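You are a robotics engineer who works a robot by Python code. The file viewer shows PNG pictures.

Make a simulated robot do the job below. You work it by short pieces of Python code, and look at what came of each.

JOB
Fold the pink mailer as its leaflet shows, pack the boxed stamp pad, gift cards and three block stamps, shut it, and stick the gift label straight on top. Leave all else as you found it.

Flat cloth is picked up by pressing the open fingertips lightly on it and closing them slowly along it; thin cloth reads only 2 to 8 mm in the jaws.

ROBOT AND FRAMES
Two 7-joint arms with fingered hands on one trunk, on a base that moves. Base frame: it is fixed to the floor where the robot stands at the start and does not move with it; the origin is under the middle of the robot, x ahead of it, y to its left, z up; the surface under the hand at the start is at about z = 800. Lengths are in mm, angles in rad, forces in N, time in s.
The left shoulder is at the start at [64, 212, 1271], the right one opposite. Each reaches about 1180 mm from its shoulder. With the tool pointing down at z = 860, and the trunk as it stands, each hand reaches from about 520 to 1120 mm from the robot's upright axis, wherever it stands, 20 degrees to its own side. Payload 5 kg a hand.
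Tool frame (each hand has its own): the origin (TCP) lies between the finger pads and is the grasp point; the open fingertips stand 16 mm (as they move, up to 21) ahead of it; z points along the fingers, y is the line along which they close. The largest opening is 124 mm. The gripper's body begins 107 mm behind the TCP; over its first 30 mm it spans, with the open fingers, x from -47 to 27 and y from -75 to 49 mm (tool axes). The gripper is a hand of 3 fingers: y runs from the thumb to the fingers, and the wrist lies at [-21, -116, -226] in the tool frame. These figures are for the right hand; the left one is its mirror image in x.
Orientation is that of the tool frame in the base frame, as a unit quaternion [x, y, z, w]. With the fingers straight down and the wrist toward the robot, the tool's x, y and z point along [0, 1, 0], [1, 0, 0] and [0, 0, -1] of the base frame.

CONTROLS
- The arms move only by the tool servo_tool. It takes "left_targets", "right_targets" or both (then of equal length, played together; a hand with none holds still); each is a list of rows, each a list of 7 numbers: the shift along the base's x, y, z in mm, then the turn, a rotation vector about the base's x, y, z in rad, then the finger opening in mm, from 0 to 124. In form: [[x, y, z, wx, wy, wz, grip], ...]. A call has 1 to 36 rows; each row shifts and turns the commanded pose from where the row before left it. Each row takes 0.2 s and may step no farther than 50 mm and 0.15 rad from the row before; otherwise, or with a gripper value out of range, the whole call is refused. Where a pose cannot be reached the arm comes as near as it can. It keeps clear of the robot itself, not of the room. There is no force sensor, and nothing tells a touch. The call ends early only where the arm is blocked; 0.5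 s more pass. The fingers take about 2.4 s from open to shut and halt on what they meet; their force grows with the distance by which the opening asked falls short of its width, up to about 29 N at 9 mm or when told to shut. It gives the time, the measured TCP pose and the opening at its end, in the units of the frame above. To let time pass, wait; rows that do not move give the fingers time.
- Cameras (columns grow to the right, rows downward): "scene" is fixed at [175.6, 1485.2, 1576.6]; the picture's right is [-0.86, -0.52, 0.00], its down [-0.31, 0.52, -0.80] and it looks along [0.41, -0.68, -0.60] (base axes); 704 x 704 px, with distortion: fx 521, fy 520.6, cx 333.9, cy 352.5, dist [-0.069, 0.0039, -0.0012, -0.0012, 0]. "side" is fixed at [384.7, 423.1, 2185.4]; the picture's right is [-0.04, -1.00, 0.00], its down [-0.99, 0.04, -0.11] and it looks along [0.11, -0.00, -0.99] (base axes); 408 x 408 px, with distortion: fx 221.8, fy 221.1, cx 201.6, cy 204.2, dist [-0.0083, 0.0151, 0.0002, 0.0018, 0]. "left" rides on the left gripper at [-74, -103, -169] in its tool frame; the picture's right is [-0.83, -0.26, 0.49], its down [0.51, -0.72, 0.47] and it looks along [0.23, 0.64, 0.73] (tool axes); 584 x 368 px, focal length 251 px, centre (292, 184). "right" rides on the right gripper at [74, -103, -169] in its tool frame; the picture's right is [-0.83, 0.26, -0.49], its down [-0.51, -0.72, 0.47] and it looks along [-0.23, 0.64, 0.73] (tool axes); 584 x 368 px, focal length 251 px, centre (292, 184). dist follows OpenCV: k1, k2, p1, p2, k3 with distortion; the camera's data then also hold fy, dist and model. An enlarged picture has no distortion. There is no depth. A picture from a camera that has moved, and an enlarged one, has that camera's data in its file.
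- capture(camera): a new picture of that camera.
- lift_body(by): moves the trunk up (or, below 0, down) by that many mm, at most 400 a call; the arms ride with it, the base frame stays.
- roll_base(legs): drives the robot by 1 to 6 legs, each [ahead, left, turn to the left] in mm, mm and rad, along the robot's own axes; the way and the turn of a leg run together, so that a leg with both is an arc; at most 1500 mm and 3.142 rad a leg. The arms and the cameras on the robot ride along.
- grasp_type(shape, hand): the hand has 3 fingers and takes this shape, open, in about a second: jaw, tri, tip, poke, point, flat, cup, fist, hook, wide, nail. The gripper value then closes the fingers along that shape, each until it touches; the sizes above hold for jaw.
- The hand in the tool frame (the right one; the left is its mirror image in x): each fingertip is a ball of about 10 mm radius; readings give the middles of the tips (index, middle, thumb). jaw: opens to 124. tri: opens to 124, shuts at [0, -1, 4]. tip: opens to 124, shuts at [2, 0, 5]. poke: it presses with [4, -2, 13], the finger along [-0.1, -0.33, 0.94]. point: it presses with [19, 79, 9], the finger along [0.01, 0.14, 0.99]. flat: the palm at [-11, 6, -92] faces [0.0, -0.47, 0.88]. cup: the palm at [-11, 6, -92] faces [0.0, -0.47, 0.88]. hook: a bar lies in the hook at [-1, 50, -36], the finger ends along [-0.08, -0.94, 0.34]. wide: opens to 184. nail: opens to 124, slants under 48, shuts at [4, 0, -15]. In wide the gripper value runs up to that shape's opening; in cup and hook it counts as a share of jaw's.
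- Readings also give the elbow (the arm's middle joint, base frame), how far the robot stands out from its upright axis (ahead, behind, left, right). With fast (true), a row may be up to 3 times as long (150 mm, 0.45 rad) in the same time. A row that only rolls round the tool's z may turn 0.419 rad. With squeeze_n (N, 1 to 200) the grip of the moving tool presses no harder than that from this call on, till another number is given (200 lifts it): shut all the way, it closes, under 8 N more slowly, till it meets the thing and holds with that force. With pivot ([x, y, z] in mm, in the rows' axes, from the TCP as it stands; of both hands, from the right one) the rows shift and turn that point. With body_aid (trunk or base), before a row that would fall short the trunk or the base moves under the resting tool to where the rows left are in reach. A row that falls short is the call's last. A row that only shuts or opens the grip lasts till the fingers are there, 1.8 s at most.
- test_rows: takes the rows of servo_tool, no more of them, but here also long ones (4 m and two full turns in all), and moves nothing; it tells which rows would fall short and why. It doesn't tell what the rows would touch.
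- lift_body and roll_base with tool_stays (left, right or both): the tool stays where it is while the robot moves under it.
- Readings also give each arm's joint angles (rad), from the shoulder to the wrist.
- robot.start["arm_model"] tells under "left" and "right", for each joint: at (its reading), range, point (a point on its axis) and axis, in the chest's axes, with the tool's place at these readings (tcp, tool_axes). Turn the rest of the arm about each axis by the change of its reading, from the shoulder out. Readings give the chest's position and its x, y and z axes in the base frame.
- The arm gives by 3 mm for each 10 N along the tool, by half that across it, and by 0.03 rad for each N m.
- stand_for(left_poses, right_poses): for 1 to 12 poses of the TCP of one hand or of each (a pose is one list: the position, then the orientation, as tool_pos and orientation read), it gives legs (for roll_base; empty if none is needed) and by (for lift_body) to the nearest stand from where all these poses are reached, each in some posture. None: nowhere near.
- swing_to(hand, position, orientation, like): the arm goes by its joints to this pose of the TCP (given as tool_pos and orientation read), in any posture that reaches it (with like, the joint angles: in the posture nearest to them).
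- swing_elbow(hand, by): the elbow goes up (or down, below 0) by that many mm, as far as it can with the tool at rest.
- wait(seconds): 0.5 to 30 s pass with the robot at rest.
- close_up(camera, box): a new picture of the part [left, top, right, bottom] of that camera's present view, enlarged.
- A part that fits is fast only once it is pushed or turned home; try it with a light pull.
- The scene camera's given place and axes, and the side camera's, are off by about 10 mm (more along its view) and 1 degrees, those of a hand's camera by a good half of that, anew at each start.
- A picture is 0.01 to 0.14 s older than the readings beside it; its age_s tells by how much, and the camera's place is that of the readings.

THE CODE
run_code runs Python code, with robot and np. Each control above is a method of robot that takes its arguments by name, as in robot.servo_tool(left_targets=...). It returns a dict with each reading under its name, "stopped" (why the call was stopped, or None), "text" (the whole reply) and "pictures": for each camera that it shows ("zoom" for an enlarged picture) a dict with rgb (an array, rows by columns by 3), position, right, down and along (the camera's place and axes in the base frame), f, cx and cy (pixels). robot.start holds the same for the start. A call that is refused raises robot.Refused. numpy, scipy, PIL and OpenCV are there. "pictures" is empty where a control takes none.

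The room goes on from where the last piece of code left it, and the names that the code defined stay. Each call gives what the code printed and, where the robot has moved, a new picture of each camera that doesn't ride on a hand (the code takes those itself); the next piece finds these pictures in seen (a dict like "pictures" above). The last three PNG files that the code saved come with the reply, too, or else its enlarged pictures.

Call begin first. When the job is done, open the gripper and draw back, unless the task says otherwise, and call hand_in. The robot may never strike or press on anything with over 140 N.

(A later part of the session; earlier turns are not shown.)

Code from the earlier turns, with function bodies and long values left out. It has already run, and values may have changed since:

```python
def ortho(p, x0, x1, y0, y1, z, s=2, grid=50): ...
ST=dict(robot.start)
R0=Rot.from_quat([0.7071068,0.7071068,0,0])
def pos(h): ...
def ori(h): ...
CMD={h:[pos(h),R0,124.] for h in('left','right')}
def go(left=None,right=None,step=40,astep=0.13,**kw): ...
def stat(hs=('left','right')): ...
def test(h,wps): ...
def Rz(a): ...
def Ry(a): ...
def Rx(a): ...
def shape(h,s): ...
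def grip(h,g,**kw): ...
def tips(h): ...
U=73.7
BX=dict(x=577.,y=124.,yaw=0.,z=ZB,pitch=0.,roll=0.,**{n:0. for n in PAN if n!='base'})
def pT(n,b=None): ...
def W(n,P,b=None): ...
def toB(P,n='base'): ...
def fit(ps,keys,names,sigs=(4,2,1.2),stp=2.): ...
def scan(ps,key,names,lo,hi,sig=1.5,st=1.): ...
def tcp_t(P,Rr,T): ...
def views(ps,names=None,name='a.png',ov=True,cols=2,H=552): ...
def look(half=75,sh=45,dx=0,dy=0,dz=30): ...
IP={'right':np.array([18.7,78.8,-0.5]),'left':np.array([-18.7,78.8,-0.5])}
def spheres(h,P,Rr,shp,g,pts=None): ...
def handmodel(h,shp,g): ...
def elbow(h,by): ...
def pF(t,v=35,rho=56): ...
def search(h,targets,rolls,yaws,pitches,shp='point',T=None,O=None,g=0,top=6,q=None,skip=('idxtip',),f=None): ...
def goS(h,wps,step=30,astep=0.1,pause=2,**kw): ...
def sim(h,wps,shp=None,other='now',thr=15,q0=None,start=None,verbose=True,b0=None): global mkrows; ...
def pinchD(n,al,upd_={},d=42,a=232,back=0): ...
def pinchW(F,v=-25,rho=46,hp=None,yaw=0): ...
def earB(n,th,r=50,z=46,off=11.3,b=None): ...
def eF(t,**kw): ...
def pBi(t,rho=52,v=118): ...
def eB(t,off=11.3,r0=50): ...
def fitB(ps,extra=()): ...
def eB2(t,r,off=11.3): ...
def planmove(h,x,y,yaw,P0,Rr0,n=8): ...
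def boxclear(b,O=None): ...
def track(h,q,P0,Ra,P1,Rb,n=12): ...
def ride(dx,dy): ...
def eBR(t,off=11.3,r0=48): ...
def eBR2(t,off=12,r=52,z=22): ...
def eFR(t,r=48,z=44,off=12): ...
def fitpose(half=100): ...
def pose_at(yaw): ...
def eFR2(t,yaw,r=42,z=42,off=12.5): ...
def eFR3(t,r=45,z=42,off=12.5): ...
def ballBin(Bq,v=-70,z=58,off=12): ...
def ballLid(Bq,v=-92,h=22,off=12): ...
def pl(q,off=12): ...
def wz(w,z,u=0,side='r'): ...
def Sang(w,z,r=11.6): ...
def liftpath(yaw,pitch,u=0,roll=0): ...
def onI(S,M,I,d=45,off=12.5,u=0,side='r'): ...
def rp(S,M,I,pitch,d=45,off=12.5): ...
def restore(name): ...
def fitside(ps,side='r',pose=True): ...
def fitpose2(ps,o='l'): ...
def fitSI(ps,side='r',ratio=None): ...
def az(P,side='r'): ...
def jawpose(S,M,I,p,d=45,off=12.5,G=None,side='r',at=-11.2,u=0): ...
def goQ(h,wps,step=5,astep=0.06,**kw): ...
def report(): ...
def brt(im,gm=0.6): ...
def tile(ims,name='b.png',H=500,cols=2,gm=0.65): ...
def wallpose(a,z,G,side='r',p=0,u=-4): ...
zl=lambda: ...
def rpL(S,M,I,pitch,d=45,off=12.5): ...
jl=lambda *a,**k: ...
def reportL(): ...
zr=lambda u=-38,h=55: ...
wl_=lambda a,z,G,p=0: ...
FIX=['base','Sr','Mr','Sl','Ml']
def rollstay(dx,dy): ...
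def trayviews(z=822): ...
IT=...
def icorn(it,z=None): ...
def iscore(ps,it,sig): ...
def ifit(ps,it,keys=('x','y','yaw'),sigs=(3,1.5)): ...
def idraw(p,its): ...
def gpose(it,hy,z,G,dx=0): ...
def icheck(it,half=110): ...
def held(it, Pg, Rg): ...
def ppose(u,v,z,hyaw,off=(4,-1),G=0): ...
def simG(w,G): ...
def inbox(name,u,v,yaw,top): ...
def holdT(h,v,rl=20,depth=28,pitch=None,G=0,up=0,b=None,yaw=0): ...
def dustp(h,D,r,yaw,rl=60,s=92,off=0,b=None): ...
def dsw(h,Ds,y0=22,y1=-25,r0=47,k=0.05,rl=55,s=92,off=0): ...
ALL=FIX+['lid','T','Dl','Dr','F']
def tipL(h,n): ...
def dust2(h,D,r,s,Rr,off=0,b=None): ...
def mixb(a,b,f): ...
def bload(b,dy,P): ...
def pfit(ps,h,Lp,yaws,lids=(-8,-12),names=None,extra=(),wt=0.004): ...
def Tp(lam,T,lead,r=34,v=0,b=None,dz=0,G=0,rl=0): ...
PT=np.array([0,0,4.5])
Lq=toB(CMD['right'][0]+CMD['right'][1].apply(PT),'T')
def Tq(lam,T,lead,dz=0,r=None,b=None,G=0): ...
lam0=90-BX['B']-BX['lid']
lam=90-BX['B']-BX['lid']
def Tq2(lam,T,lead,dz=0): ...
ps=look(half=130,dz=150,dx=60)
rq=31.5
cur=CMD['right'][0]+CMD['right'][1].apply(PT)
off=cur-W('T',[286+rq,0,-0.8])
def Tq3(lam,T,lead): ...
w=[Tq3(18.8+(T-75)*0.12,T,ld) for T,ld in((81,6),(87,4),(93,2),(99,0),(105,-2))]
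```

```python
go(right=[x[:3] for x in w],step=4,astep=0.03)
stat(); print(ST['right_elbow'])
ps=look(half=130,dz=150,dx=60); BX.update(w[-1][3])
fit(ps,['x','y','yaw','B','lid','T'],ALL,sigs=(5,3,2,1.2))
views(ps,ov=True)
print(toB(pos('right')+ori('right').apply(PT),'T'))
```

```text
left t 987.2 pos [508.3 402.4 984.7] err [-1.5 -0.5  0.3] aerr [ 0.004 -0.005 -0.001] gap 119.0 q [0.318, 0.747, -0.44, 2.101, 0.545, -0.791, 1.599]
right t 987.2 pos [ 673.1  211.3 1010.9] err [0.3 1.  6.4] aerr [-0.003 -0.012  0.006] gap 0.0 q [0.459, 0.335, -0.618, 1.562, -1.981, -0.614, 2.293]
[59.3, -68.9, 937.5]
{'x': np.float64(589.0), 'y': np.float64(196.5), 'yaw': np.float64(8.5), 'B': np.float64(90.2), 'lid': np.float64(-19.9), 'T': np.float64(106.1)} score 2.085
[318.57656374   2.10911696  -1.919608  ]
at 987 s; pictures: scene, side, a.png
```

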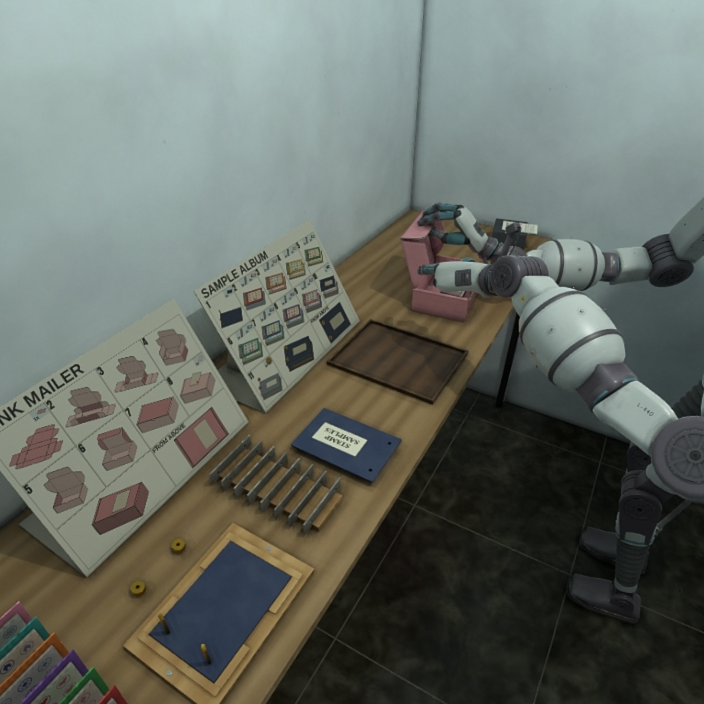

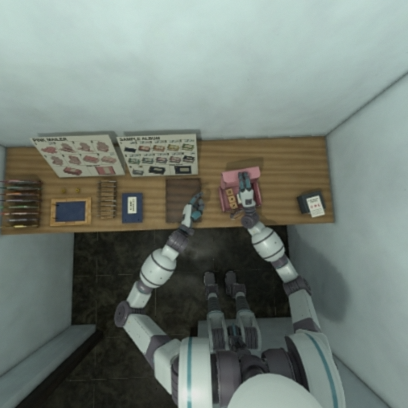

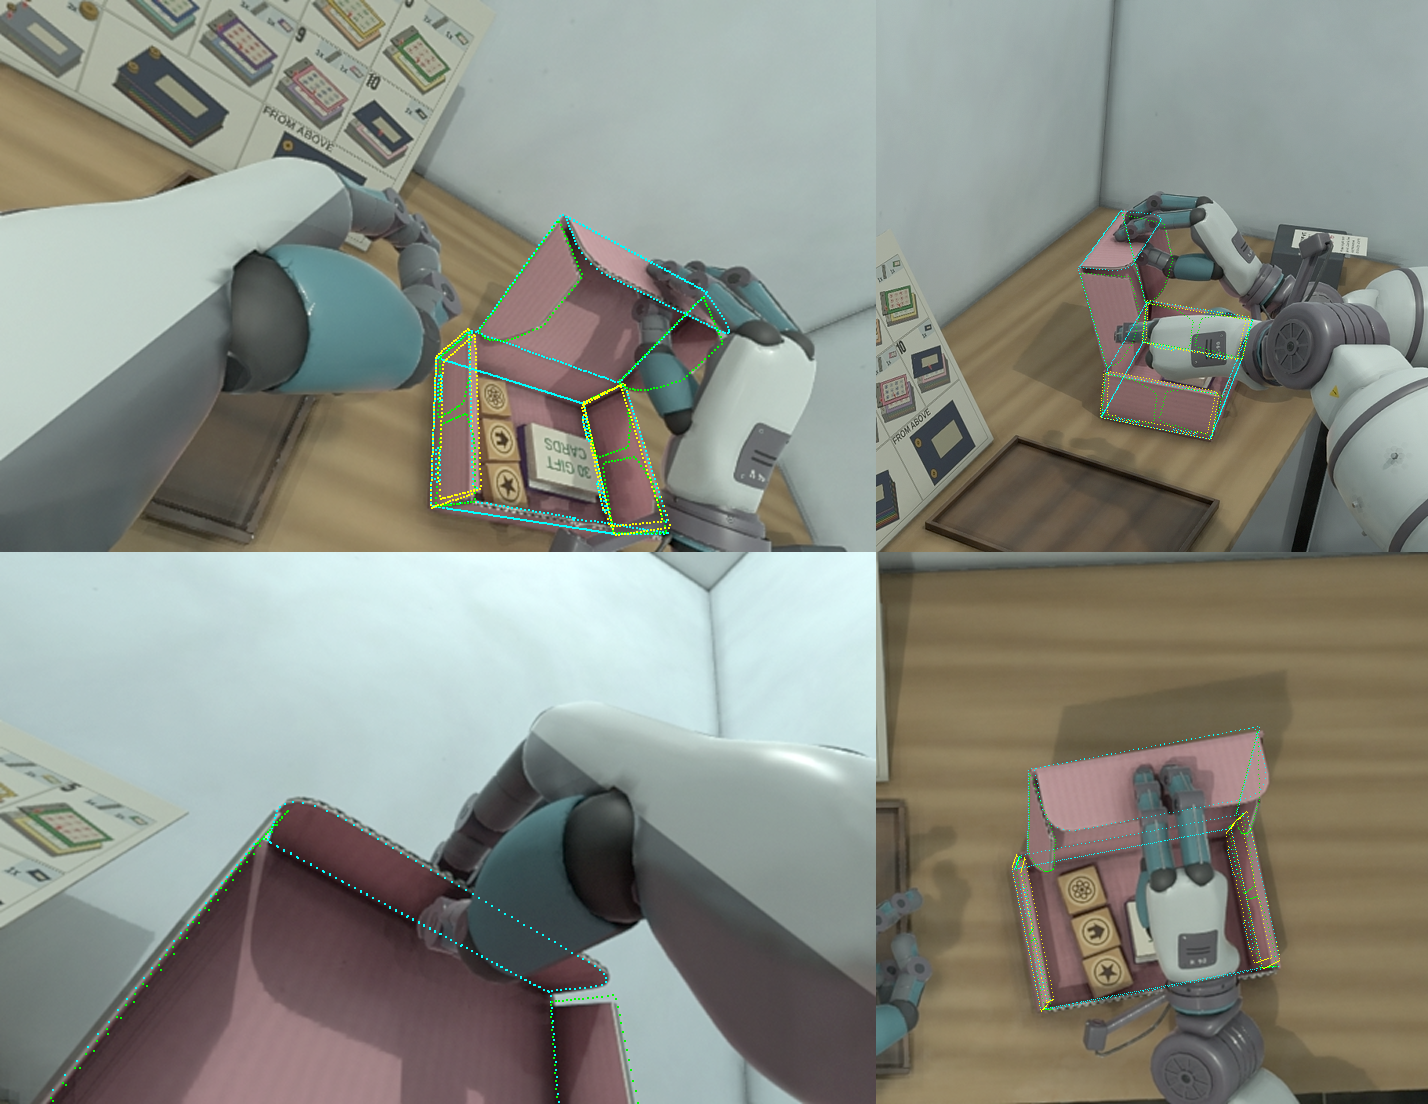

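```python
BX['B']=89
cur=CMD['right'][0]+CMD['right'][1].apply(PT); BX['lid']=-19; off=cur-W('T',[286+rq,0,-0.8]); print(off)
def Tq4(lam,T,lead,f,G=0,r=None):
    x=Tq(lam,T,lead,0,r=r,G=G); return (x[0]+off*f,)+x[1:]
w=[Tq4(la,T,ld,f) for la,T,ld,f in((19,98,-1,.9),(18,90,0,.7),(16,82,0,.5),(14,74,0,.3),(12,66,0,.1))]
w2=[Tq4(12,66,0,0,G=44),Tq4(12,66,0,0,G=44,r=95)]
sim('right',w+w2,shp='jaw',thr=15)
go(right=[x[:3] for x in w],step=4,astep=0.03)
grip('right',44)
goS('right',[w2[1][:3]],step=12)
stat(); print(ST['right_elbow'])
ps=look(half=130,dz=150,dx=60); BX.update(w[-1][3])
fit(ps,['x','y','yaw','B','lid','T'],ALL,sigs=(5,3,2,1.2))
views(ps,ov=True)
```

```text
[-3.65027094  0.61153491 -5.144366  ]
0 elb [ 49 -69 937] q [ 0.4  0.3 -0.6  1.6 -1.9 -0.5  2.2]  midtip/T:-8 idxtip/T:-8 idx/T:-3 thtip/T:3 mid/T:6 th/T:8
1 elb [ 27 -30 920] q [ 0.4  0.2 -0.4  1.7 -1.7 -0.3  1.9]  idxtip/T:-8 midtip/T:-8 idx/T:-3 thtip/T:2 mid/T:6 th/T:8
2 elb [ 13  10 909] q [ 0.3  0.1 -0.3  1.8 -1.  -0.2  1.2]  idxtip/T:-6 midtip/T:-6 idx/T:-2 thtip/T:1 th/T:7 mid/T:7
3 elb [ 47 -66 936] q [ 0.4  0.3 -0.5  1.8 -0.8 -0.4  1.1]  idxtip/T:-5 midtip/T:-5 idx/T:-1 thtip/T:0 th/T:6 mid/T:8
4 elb [  74 -104  960] q [ 0.5  0.4 -0.6  1.9 -0.5 -0.6  1. ]  midtip/T:-4 idxtip/T:-4 thtip/T:-1 idx/T:0 th/T:4 mid/T:9
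5 elb [  74 -104  960] q [ 0.5  0.4 -0.6  1.9 -0.5 -0.6  1. ]  
6 elb [  54 -135  966] q [ 0.5  0.5 -0.6  2.  -0.5 -0.7  1. ]  
left t 994.5 pos [509.4 403.2 983.8] err [-0.4  0.3 -0.6] aerr [ 0.004 -0.005 -0.001] gap 119.0 q [0.316, 0.747, -0.44, 2.101, 0.545, -0.791, 1.599]
right t 994.5 pos [ 616.1  201.1 1070.6] err [ 2.5  0.9 -0.1] aerr [-0.001  0.002  0.   ] gap 44.5 q [0.511, 0.532, -0.648, 2.032, -0.51, -0.747, 1.052]
[69.0, -157.0, 983.5]
{'x': np.float64(589.4), 'y': np.float64(197.6), 'yaw': np.float64(7.9), 'B': np.float64(91.4), 'lid': np.float64(-14.2), 'T': np.float64(66.5)} score 2.008
at 995 s; pictures: scene, side, a.png
```

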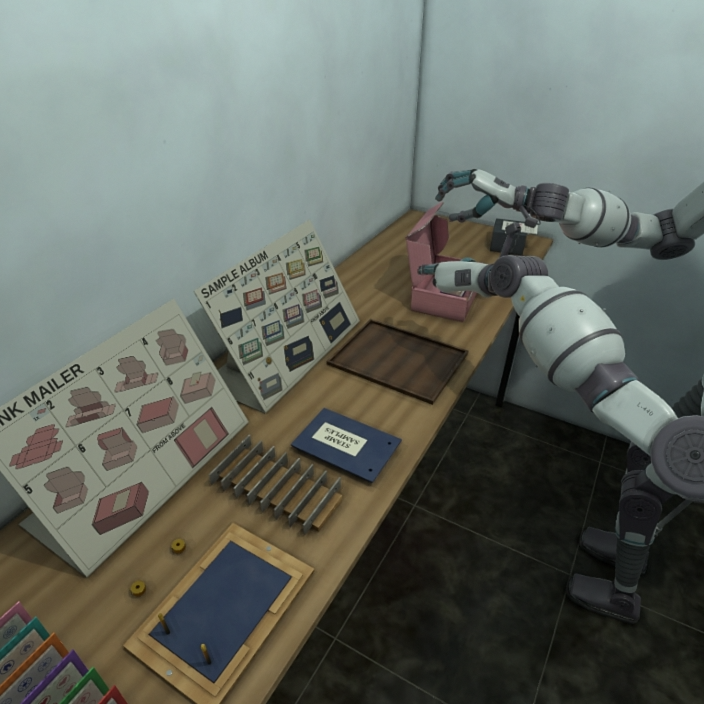

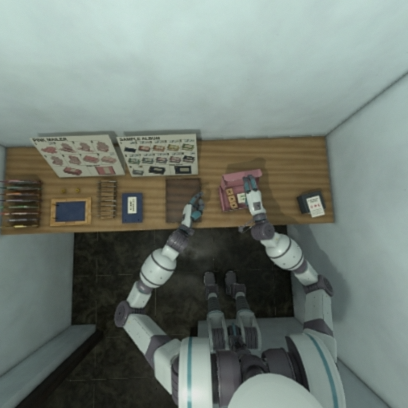

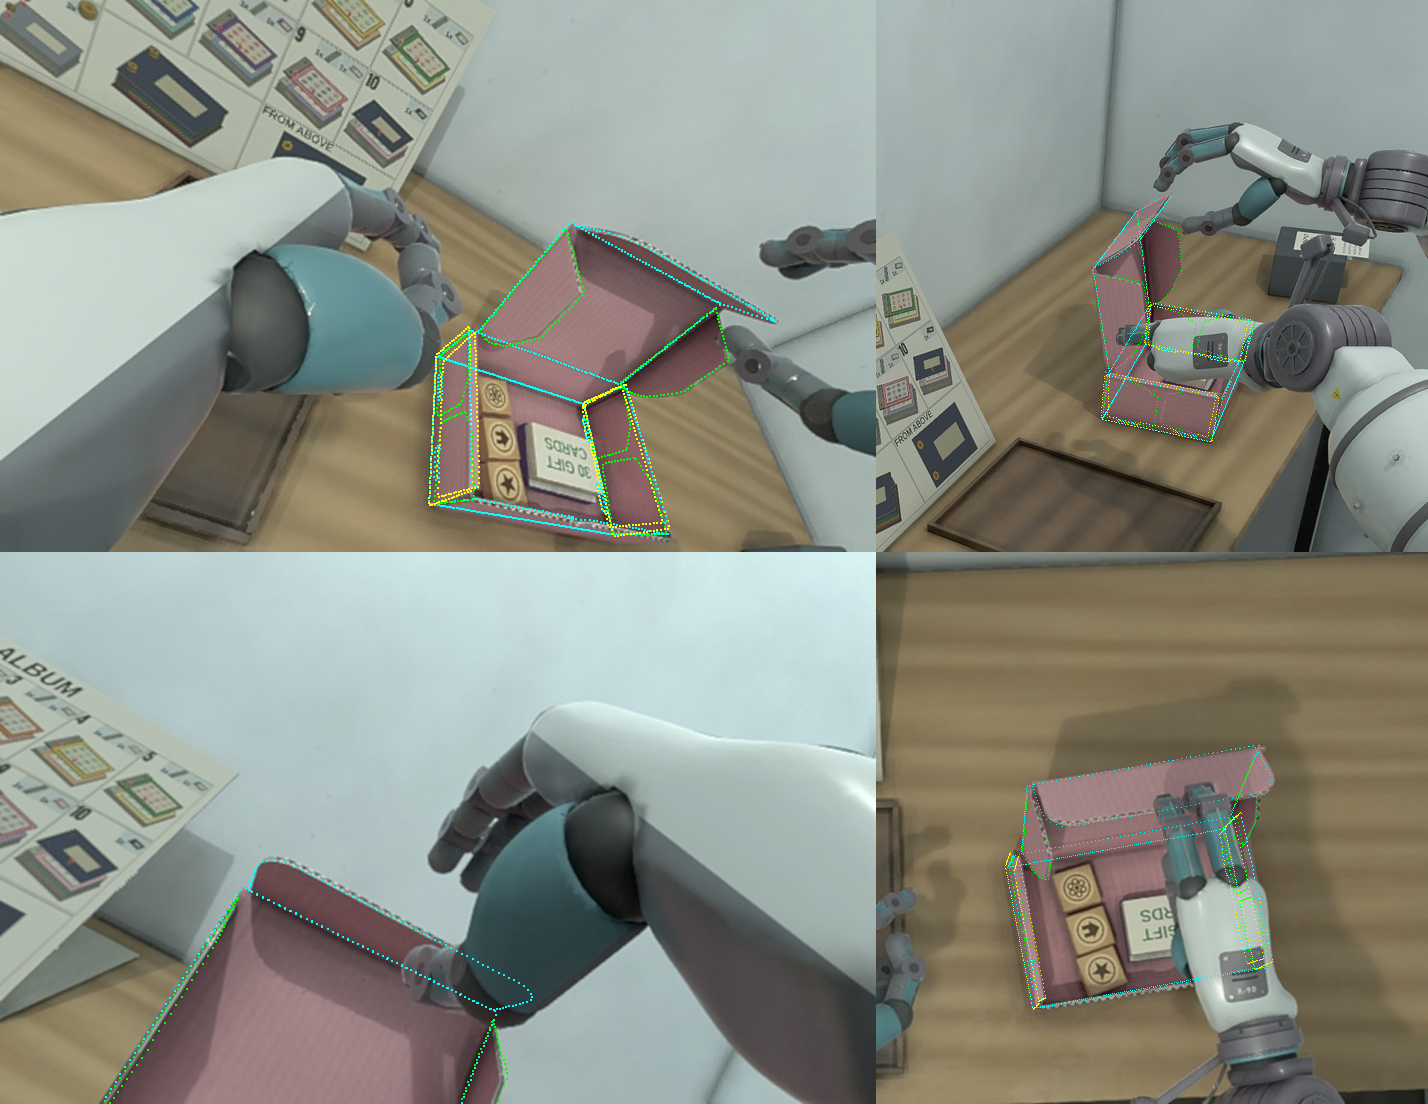

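```python
w=[(np.array([540,150,1075.]),Rz(8)*Ry(-45)*R0,44),(np.array([520,20,1010.]),Rz(8)*Ry(-12)*R0,44)]
sim('right',w,shp='jaw')
```

```text
0 elb [  34 -231 1022] q [ 0.5  0.7 -0.6  2.2 -0.3 -0.9  1. ]  
1 elb [  46 -326 1143] q [ 0.6  1.  -0.6  2.1  0.5 -1.1  0.8]  arm/rwall:-4
at 995 s; pictures: none, as the robot has not moved
```

```python
elbow('right',-45)
w=[(np.array([560,160,1075.]),Rz(8)*Ry(-40)*R0,44),(np.array([540,110,1040.]),Rz(8)*Ry(-12)*R0,44)]
r_=sim('right',w,shp='jaw')
```

```text
right elbow [31.8, -86.5, 937.7] [0.394, 0.361, -0.457, 2.032, -0.394, -0.651, 0.75]
0 elb [  37 -157  973] q [ 0.4  0.5 -0.5  2.2 -0.1 -1.   0.7]  
1 elb [  97 -196 1025] q [ 0.6  0.6 -0.5  2.1  0.4 -1.4  0.6]
at 996 s; pictures: scene, side
```

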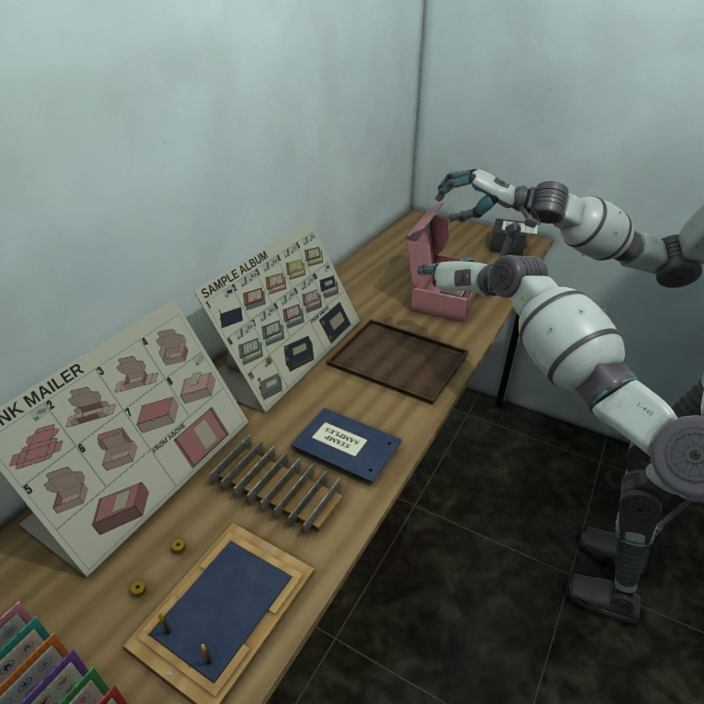

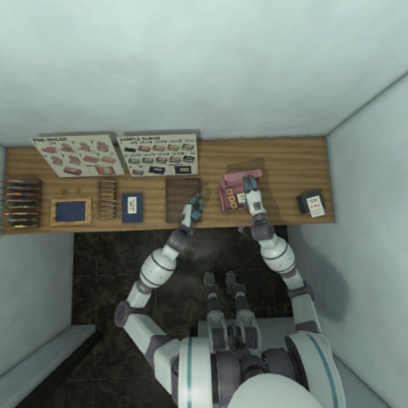

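```python
w[1]=(np.array([530,70,1010.]),Rz(8)*Ry(-12)*R0,44)
r_=sim('right',w,shp='jaw')
go(right=w,step=25,astep=0.08)
print(ST['right_elbow'])
ps=look(half=120,dz=110,dx=30)
fit(ps,['x','y','yaw'],FIX,sigs=(2,1.2)); fit(ps,['B','lid','T'],['B','lid','T','Dl','Dr'],sigs=(3,2,1.2)); scan(ps,'F',['F'],78,95); scan(ps,'Dl',['Dl'],85,115); scan(ps,'Dr',['Dr'],85,115)
views(ps,ov=True)
```

```text
0 elb [  37 -157  973] q [ 0.4  0.5 -0.5  2.2 -0.1 -1.   0.7]  
1 elb [  58 -232 1035] q [ 0.5  0.7 -0.4  2.1  0.4 -1.3  0.6]  
[61.9, -233.4, 1034.4]
{'x': np.float64(586.6), 'y': np.float64(197.9), 'yaw': np.float64(7.1)} score 2.277
{'B': np.float64(87.8), 'lid': np.float64(-10.2), 'T': np.float64(67.5)} score 2.451
F 87.0 [(87.0, 3.24), (83.0, 2.33)]
Dl 102.0 [(102.0, 2.56), (100.0, 2.51)]
Dr 100.0 [(100.0, 2.26), (103.0, 2.13)]
at 998 s; pictures: scene, side, a.png
```

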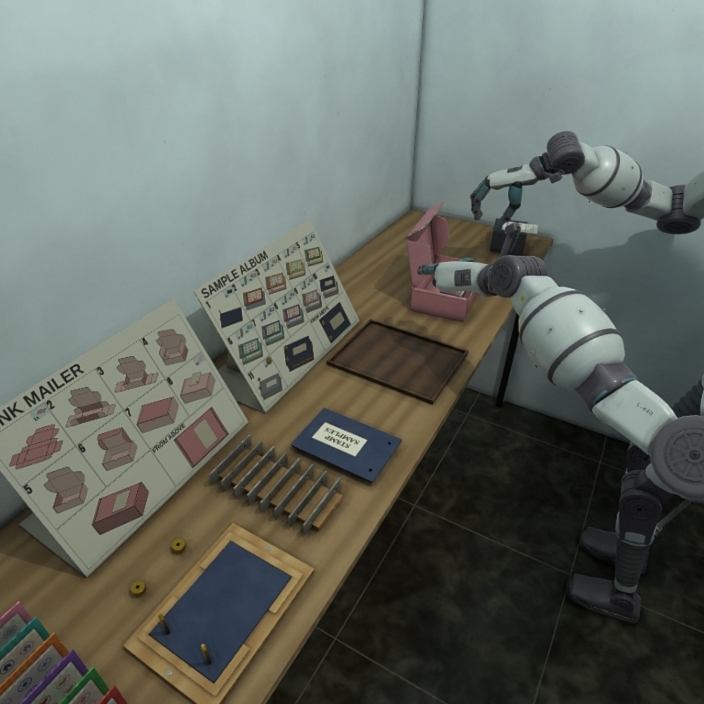

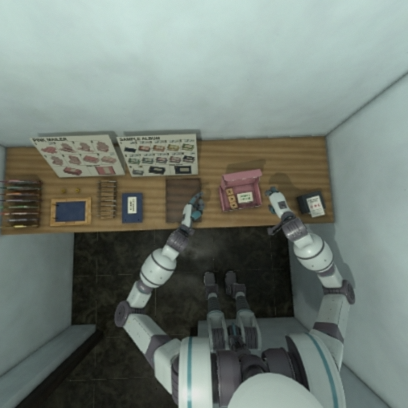

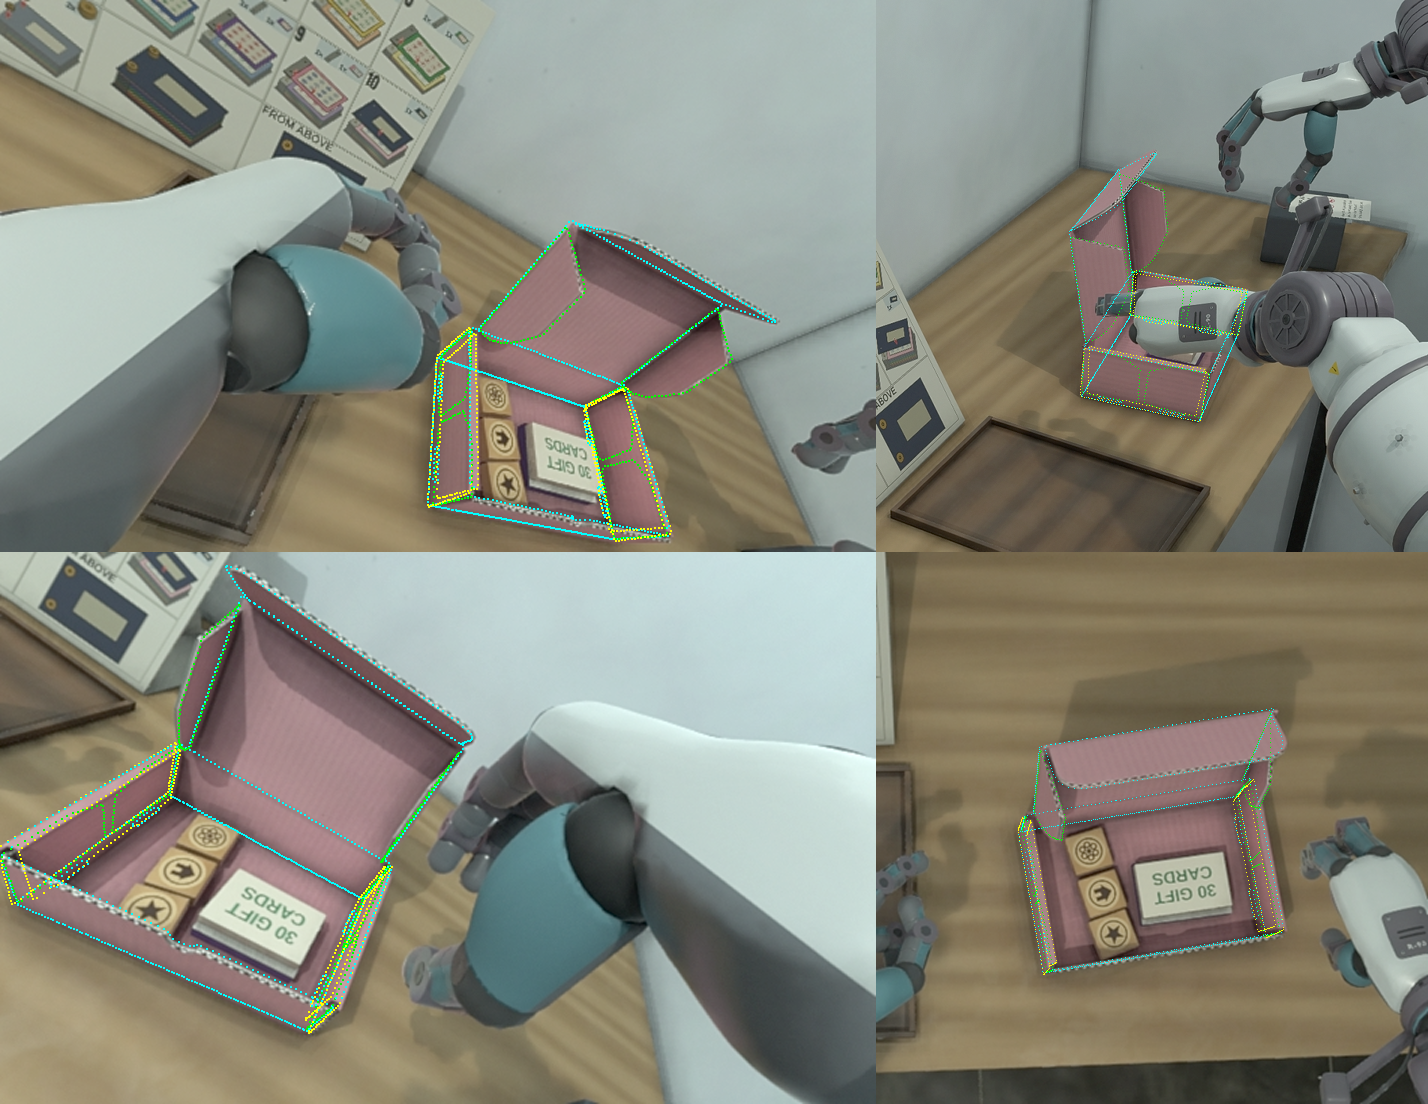

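```python
BX.update(Dl=101,Dr=101,F=86)
def trim(n,D,yaw,off=0,r=47,s=85,pitch=-40):
    sg=1 if n=='Dl' else -1
    P=W(n,[141.7+s,sg*(103.5+r),10+off],{**BX,n:D}); Rr=Rz(BX['yaw']+yaw)*Ry(pitch)*R0
    return (tcp_t(P,Rr,IP['left']),Rr,0,{n:D})
def tipat(u,v,z,yaw,pitch=-40):
    Rr=Rz(BX['yaw']+yaw)*Ry(pitch)*R0
    return (tcp_t(W('base',[u,v,z]),Rr,IP['left']),Rr,0)
wl=[tipat(-40,170,175,10),tipat(-30,50,165,10),trim('Dl',101,10,off=15),trim('Dl',94,10),trim('Dl',94,10,off=20),trim('Dr',101,-25,off=15),trim('Dr',94,-25),trim('Dr',94,-25,off=20),tipat(-40,60,170,0)]
r_=sim('left',wl,shp='point')
print({k:(type(v)) for k,v in IT.items()})
o=ortho(ps[2],BX['x']-110,BX['x']+110,BX['y']-130,BX['y']+130,802.4+25,3)
print(type(o))
```

```text
0 elb [  5 685 946] q [ 0.4  0.5 -0.9  2.1 -0.8 -1.4  1.3]  
1 elb [ 47 574 923] q [ 0.4  0.2 -1.   1.9 -0.9 -1.5  1.3]  
2 elb [ 87 583 940] q [ 0.5  0.3 -0.9  1.8 -0.8 -1.4  1.3]  idx/Dl:12 idxtip/Dl:14
3 elb [ 78 602 941] q [ 0.5  0.3 -0.9  1.8 -0.8 -1.4  1.3]  idxtip/Dl:-0 idx/Dl:-0
4 elb [ 85 584 940] q [ 0.5  0.3 -0.9  1.8 -0.8 -1.4  1.3]  idx/Dl:9 idxtip/Dl:10
5 elb [144 637 986] q [ 0.7  0.4 -1.1  1.7 -0.5 -0.8  1.2]  idxtip/Dr:15
6 elb [148 619 983] q [ 0.7  0.3 -1.1  1.7 -0.5 -0.8  1.2]  idxtip/Dr:-0 idx/Dr:6
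7 elb [143 637 986] q [ 0.7  0.4 -1.1  1.8 -0.5 -0.8  1.2]  idxtip/Dr:10
8 elb [ 35 638 936] q [ 0.4  0.4 -1.   2.  -0.8 -1.3  1.2]  
{'flower': <class 'dict'>, 'house': <class 'dict'>, 'star': <class 'dict'>, 'pad': <class 'dict'>, 'cards': <class 'dict'>}
<class 'numpy.ndarray'>
at 998 s; pictures: none, as the robot has not moved
```

```python
wl=[tipat(-40,170,175,15),tipat(-30,55,165,25),trim('Dl',101,25,off=12),trim('Dl',94,25),trim('Dl',94,25,off=20),trim('Dr',101,-18,off=12),trim('Dr',94,-18),trim('Dr',94,-18,off=20),tipat(-40,40,170,0)]
r_=sim('left',wl,shp='point')
goS('left',wl[:3],step=25,astep=0.09)
goS('left',wl[3:4],step=3)
psa=look(half=120,dz=110,dx=30)
goS('left',wl[4:6],step=20,astep=0.09)
goS('left',wl[6:7],step=3)
goS('left',wl[7:],step=15)
ps=look(half=120,dz=110,dx=30)
fit(ps,['x','y','yaw'],FIX,sigs=(2,1.2)); fit(ps,['lid','T'],['B','lid','T'],sigs=(2,1.2));  scan(ps,'Dl',['Dl'],80,115); scan(ps,'Dr',['Dr'],80,115)
views(ps,ov=True)
```

```text
0 elb [ 21 665 941] q [ 0.4  0.4 -1.   2.1 -0.9 -1.5  1.3]  
1 elb [ 68 504 923] q [ 0.5  0.1 -1.   1.8 -1.  -1.7  1.3]  
2 elb [107 511 940] q [ 0.6  0.1 -0.9  1.6 -0.9 -1.6  1.3]  idxtip/Dl:12 idx/Dl:13
3 elb [100 527 938] q [ 0.6  0.1 -0.9  1.7 -0.9 -1.6  1.3]  idxtip/Dl:-0 idx/Dl:3
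4 elb [106 509 940] q [ 0.6  0.1 -0.9  1.7 -1.  -1.6  1.3]  idxtip/Dl:10 idx/Dl:13
5 elb [143 607 976] q [ 0.7  0.3 -1.1  1.7 -0.6 -1.   1.2]  idxtip/Dr:12 idx/Dr:15
6 elb [146 592 973] q [ 0.7  0.3 -1.1  1.7 -0.6 -1.   1.2]  idxtip/Dr:-0 idx/Dr:5
7 elb [141 610 975] q [ 0.7  0.3 -1.1  1.7 -0.6 -1.   1.2]  idxtip/Dr:10 idx/Dr:15
8 elb [ 52 626 938] q [ 0.5  0.3 -1.   2.  -0.8 -1.3  1.2]  
{'x': np.float64(586.7), 'y': np.float64(198.5), 'yaw': np.float64(7.1)} score 2.21
{'lid': np.float64(-10.2), 'T': np.float64(67.1)} score 2.766
Dl 95.0 [(95.0, 2.54), (97.0, 2.47), (112.0, 1.86)]
Dr 93.0 [(93.0, 2.58), (101.0, 1.95), (106.0, 1.58)]
at 1014 s; pictures: scene, side, a.png
```

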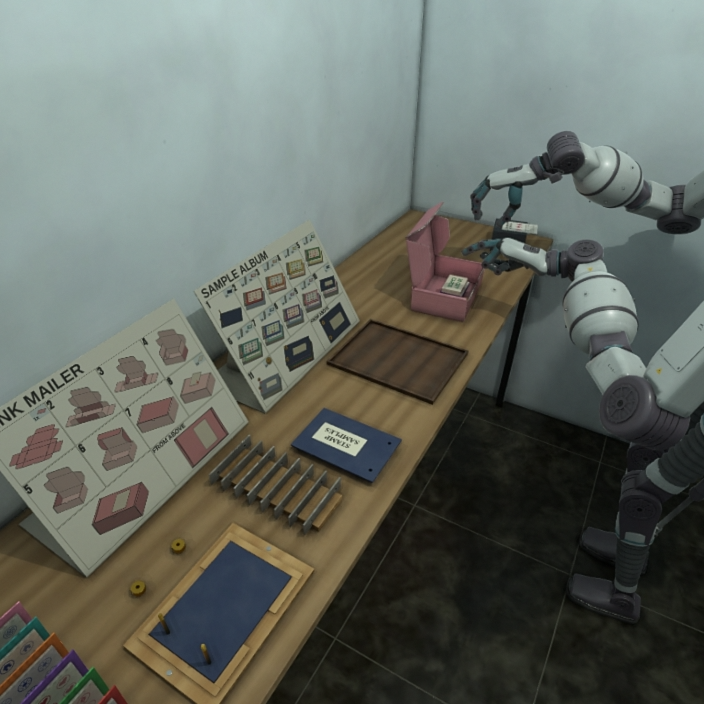

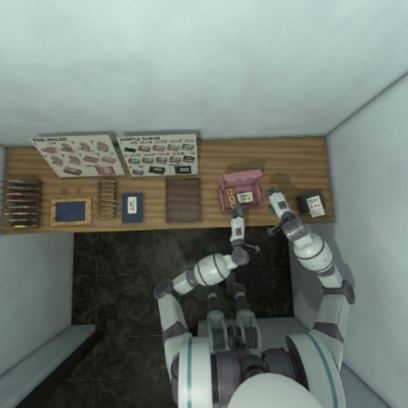

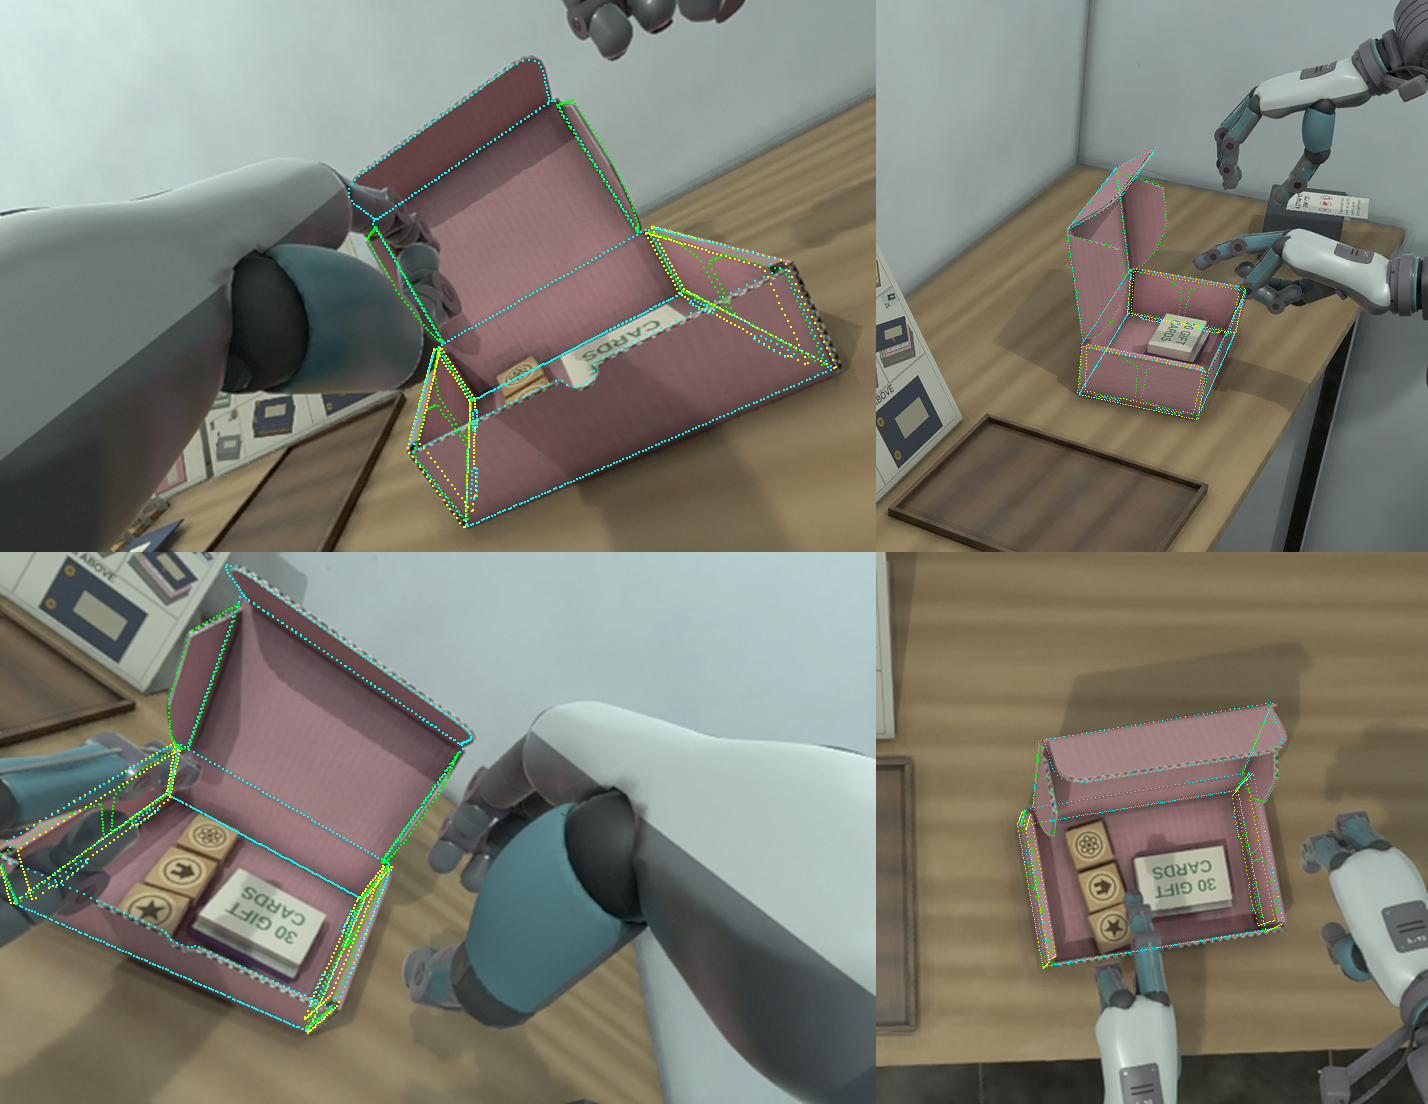

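```python
from scipy.optimize import brentq
def thT(G): return np.array([0,-(G/2+9.5),3.])
def fiT(G): return np.array([-4,G/2+8.5,5.])
def closeP(e,T,r,G=52,dl=2,v=25,off=0,b=None,pmax=10):
    b=b or BX; u={'lid':180-e-b['B'],'T':T}; bb={**b,**u}
    C=W('T',[286+r,v,-11.6-off],bb); Rm,t=pT('lid',bb)
    def f(p):
        Rr=Rz(b['yaw'])*Ry(p)*R0; Fp=C+Rr.apply(fiT(G)-thT(G)); return -((Fp-t)@Rm)[2]-11.6-dl
    p=pmax if f(pmax)>0 else brentq(f,-70,pmax)
    Rr=Rz(b['yaw'])*Ry(p)*R0
    return (tcp_t(C,Rr,thT(G)),Rr,G,u),p
e0=180-BX['B']-BX['lid']; print(e0)
plan=[(e0,67,50),(90,70,48.5),(75,73,45.5),(60,76,43),(48,80,41),(38,88,39),(32,96,37.5),(29,101,37),(24,101,37),(21,101,37)]
wc=[]
for e,T,r in plan:
    x,p=closeP(e,T,r); wc.append(x); bb={**BX,**x[3]}
    print(e,T,round(p,1),x[0].round(0),'tip',toB(W('T',[348.5,0,-1.6],bb)).round(1),'F top',toB(W('F',[-U-68,0,0])).round(1))
SRs=[spheres('right',x[0],x[1],'jaw',52)[0] for x in wc]
O=(np.vstack(SRs),None)
Pb=W('B',[U+30,50,-1.6-10-1]); print(Pb)
def Rb(roll,yaw,pitch): return Rz(BX['yaw'])*Ry(pitch)*Rz(yaw)*Rx(-roll)*R0
search('left',[(Pb,dict(BX)),(Pb,{**BX,'lid':92,'T':90})],[0,20,40,55],[-100,-80,-60,-45,-30],[0,15,30],O=O,f=Rb,top=14,q=[0.6,0.5,-0.3,1.5,1.4,-1.2,0.4])
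```

```text
102.4048510359723
102.4048510359723 67 10 [ 692.  237. 1046.] tip [ 57.3   0.  246.4] F top [-78.4  -0.   67.8]
90 70 10 [ 653.  232. 1039.] tip [ 18.2  -0.  235.1] F top [-78.4  -0.   67.8]
75 73 10 [ 613.  227. 1020.] tip [-23.4  -0.  211.1] F top [-78.4  -0.   67.8]
60 76 9.8 [579. 223. 992.] tip [-56.3  -0.  177.2] F top [-78.4  -0.   67.8]
48 80 -1.5 [558. 220. 970.] tip [-74.1  -0.  143.4] F top [-78.4  -0.   67.8]
38 88 -11.8 [547. 219. 947.] tip [-78.8  -0.  109.9] F top [-78.4  -0.   67.8]
32 96 -17.7 [544. 218. 932.] tip [-74.9  -0.   88.9] F top [-78.4  -0.   67.8]
29 101 -20.7 [544. 218. 924.] tip [-70.7   0.   79. ] F top [-78.4  -0.   67.8]
24 101 -25.7 [540. 218. 914.] tip [-71.1  -0.   66.1] F top [-78.4  -0.   67.8]
21 101 -28.7 [537. 217. 907.] tip [-70.8  -0.   58.4] F top [-78.4  -0.   67.8]
[667.32215169 258.90947599 831.88518307]
(-0.1, 0, -100, 0, 'lid', 'palm')
(-2.0, 20, -60, 30, 'lid', 'th')
(-2.3, 40, -60, 15, 'B', 'th')
(-2.8, 20, -80, 0, 'B', 'th')
(-4.8, 55, -45, 30, 'B', 'th')
(-6.8, 40, -45, 30, 'lid', 'th')
(-6.9, 0, -80, 15, 'lid', 'th')
(-10.2, 40, -30, 30, 'Dl', 'th')
(-10.3, 0, -60, 15, 'Dl', 'th')
(-10.3, 0, -60, 0, 'lid', 'idx')
(-10.4, 20, -45, 15, 'Dl', 'th')
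(-10.5, 20, -60, 0, 'lid', 'th')
(-10.7, 40, -45, 15, 'Ml', 'th')
(-10.8, 0, -45, 15, 'lid', 'idx')
at 1014 s; pictures: none, as the robot has not moved
```

```python
for G in (0,90):
    S,N=handmodel('left','jaw',G); Tt=S[N=='idxtip'][-1,:3]; print(G,Tt)
    search('left',[(Pb,dict(BX)),(Pb,{**BX,'lid':92,'T':90})],[0,20,35,50],[-110,-100,-90,-75,-60],[0,10,20,30],shp='jaw',T=Tt,g=G,O=O,f=Rb,top=8,q=[0.9,0.7,-0.8,1.4,1.5,-1.3,-1.2])
```

```text
0 [-8.  8.  5.]
(4.6, 20, -90, 0, 'B', 'thtip')
(4.6, 0, -90, 20, 'B', 'thtip')
(2.4, 0, -75, 20, 'B', 'thtip')
(2.3, 20, -75, 0, 'B', 'thtip')
(2.2, 20, -75, 10, 'B', 'thtip')
(0.3, 0, -60, 30, 'B', 'thtip')
(-0.3, 20, -60, 20, 'B', 'thtip')
(-0.3, 20, -60, 10, 'B', 'thtip')
90 [-8.72580645 53.72580645  4.27419355]
(6.2, 20, -90, 0, 'B', 'idx')
(6.2, 0, -90, 20, 'B', 'idx')
(5.2, 0, -60, 30, 'table', 'midtip')
(4.7, 20, -60, 10, 'table', 'midtip')
(4.6, 0, -75, 30, 'table', 'midtip')
(4.5, 20, -75, 10, 'table', 'midtip')
(3.5, 35, -60, 0, 'table', 'midtip')
(3.5, 35, -75, 0, 'table', 'midtip')
at 1014 s; pictures: none, as the robot has not moved
```

```python
Gb=70; S,N=handmodel('left','jaw',Gb); Tb=S[N=='idxtip'][-1,:3]
Rbk=Rb(20,-72,3)
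def bk(gap,v=50,z=36,dv=0,dz=0): return (tcp_t(W('B',[U+z,v+dv,-11.6-gap])+[0,0,dz],Rbk,Tb),Rbk,Gb)
w1=[tipat(-60,220,190,-10,-25)]
r1=sim('left',w1,shp='point')
w2=[(np.array([600,440,1010.]),Rz(-45)*Ry(-5)*R0,Gb),bk(25,dv=130,dz=110),bk(25,dv=40,dz=15),bk(15),bk(1)]
r2=sim('left',w2,shp='jaw',q0=r1['q'],start=r1['st'])
wr=[(np.array([560,150,1110.]),Rz(7)*Ry(0)*R0,52),(wc[0][0]+[-15,0,55],wc[0][1],52),closeP(e0,67,50,off=8)[0]]+wc
r3=sim('right',wr,shp='jaw',other=r2['S'])
```

```text
0 elb [   8  842 1061] q [ 0.4  0.9 -0.8  2.4 -0.2 -1.2  1.1]  
0 elb [ 181  834 1189] q [ 1.1  0.9 -1.   1.8  1.2 -0.9 -0. ]  
1 elb [ 288  696 1181] q [ 1.2  0.5 -1.   0.9  1.8 -1.4 -0.8]  
2 elb [ 308  605 1150] q [ 1.2  0.3 -1.1  0.7  1.7 -1.3 -0.9]  
3 elb [ 310  581 1143] q [ 1.2  0.2 -1.1  0.7  1.7 -1.2 -0.8]  thtip/Sl:11 thtip/B:14 thtip/eBl:15
4 elb [ 301  600 1135] q [ 1.2  0.3 -1.1  0.8  1.7 -1.2 -0.8]  idxtip/B:1 idx/B:7 palm/lid:8 palm/Dl:9 thtip/Sl:10 idx/lid:10 th/Sl:10 thtip/B:13 thtip/eBl:13
0 elb [ 204 -147 1074] q [ 0.9  0.5 -0.5  2.   0.6 -1.7  0.6]  
1 elb [ 299  -33 1131] q [ 1.1  0.3 -0.7  1.5  0.5 -1.7  0.5]  
2 elb [ 293  -28 1118] q [ 1.1  0.3 -0.7  1.4  0.5 -1.6  0.5]  thtip/T:8
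3 elb [ 289  -30 1113] q [ 1.1  0.3 -0.7  1.4  0.5 -1.6  0.5]  thtip/T:0
4 elb [ 269  -49 1092] q [ 1.   0.3 -0.7  1.6  0.5 -1.7  0.5]  thtip/T:-0
5 elb [ 243  -68 1069] q [ 1.   0.3 -0.7  1.7  0.5 -1.7  0.6]  thtip/T:-1 idxtip/lid:11 midtip/lid:11 idxtip/T:13 midtip/T:13
6 elb [ 215  -84 1046] q [ 0.9  0.4 -0.7  1.8  0.5 -1.7  0.6]  thtip/T:-1 idxtip/lid:2 midtip/lid:3 idxtip/T:14 idx/lid:14 midtip/T:14
7 elb [ 163 -115 1018] q [ 0.7  0.4 -0.7  1.9  0.3 -1.5  0.7]  thtip/T:-0 idxtip/lid:2 midtip/lid:3 idx/lid:14
8 elb [ 115 -136  996] q [ 0.6  0.5 -0.7  2.   0.2 -1.3  0.7]  thtip/T:-0 idxtip/lid:2 midtip/lid:3 idx/lid:14
9 elb [  87 -143  985] q [ 0.6  0.5 -0.7  2.   0.  -1.2  0.8]  thtip/T:0 idxtip/lid:2 midtip/lid:3 idx/lid:14
10 elb [  73 -145  980] q [ 0.5  0.5 -0.7  2.  -0.  -1.2  0.8]  thtip/T:0 idxtip/lid:2 midtip/lid:3 idx/lid:14
11 elb [  49 -147  971] q [ 0.5  0.5 -0.7  2.  -0.2 -1.1  0.9]  thtip/T:0 idxtip/lid:2 midtip/lid:3 idx/lid:14
12 elb [  34 -147  965] q [ 0.4  0.5 -0.7  2.  -0.2 -1.   0.9]  thtip/T:0 idxtip/lid:2 midtip/lid:3 thtip/F:7 idx/lid:14
at 1014 s; pictures: none, as the robot has not moved
```

```python
go(left=w1,step=30,astep=0.1)
shape('left','jaw')
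print(test('left',w2))
goS('left',w2[:3],step=30,astep=0.1)
goS('right',[x[:3] for x in wr[:3]],step=25,astep=0.1)
stat(); print(ST['right_elbow'],ST['left_elbow'])
ps=look(half=130,dz=120,dx=30)
fit(ps,['x','y','yaw'],FIX,sigs=(2,1.2)); fit(ps,['lid','T'],['B','lid','T'],sigs=(2,1.2))
views(ps,ov=True)
print(toB(pos('right')+ori('right').apply(thT(52)),'T'), tips('right'))
```

```text
every row is in reach
left fingertips at the last pose, as now bent (base frame): [[679.0, 237.0, 835.0], [697.0, 247.0, 826.0], [627.0, 365.0, 836.0]]
left t 1027.4 pos [674.9 345.6 850.7] err [-1.7  0.5 -2.7] aerr [-0.001 -0.003 -0.001] gap 69.7 q [1.194, 0.295, -1.037, 0.703, 1.714, -1.258, -0.86]
right t 1027.4 pos [ 697.   237.5 1053.1] err [0.8 0.2 0.1] aerr [-0.004 -0.003  0.004] gap 51.0 q [1.1, 0.243, -0.661, 1.415, 0.511, -1.628, 0.473]
[294.1, -23.9, 1116.5] [305.3, 601.1, 1146.2]
{'x': np.float64(587.8), 'y': np.float64(197.6), 'yaw': np.float64(7.3)} score 1.732
{'lid': np.float64(-8.7), 'T': np.float64(62.3)} score 1.869
[333.74898639  25.73292093 -18.38831744] [[ 730.44871856  249.62413694 1041.45017038]
 [ 732.8463366   226.5423922  1041.75755829]
 [ 661.37908344  231.91697996 1057.13239269]]
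at 1027 s; pictures: scene, side, a.png
```

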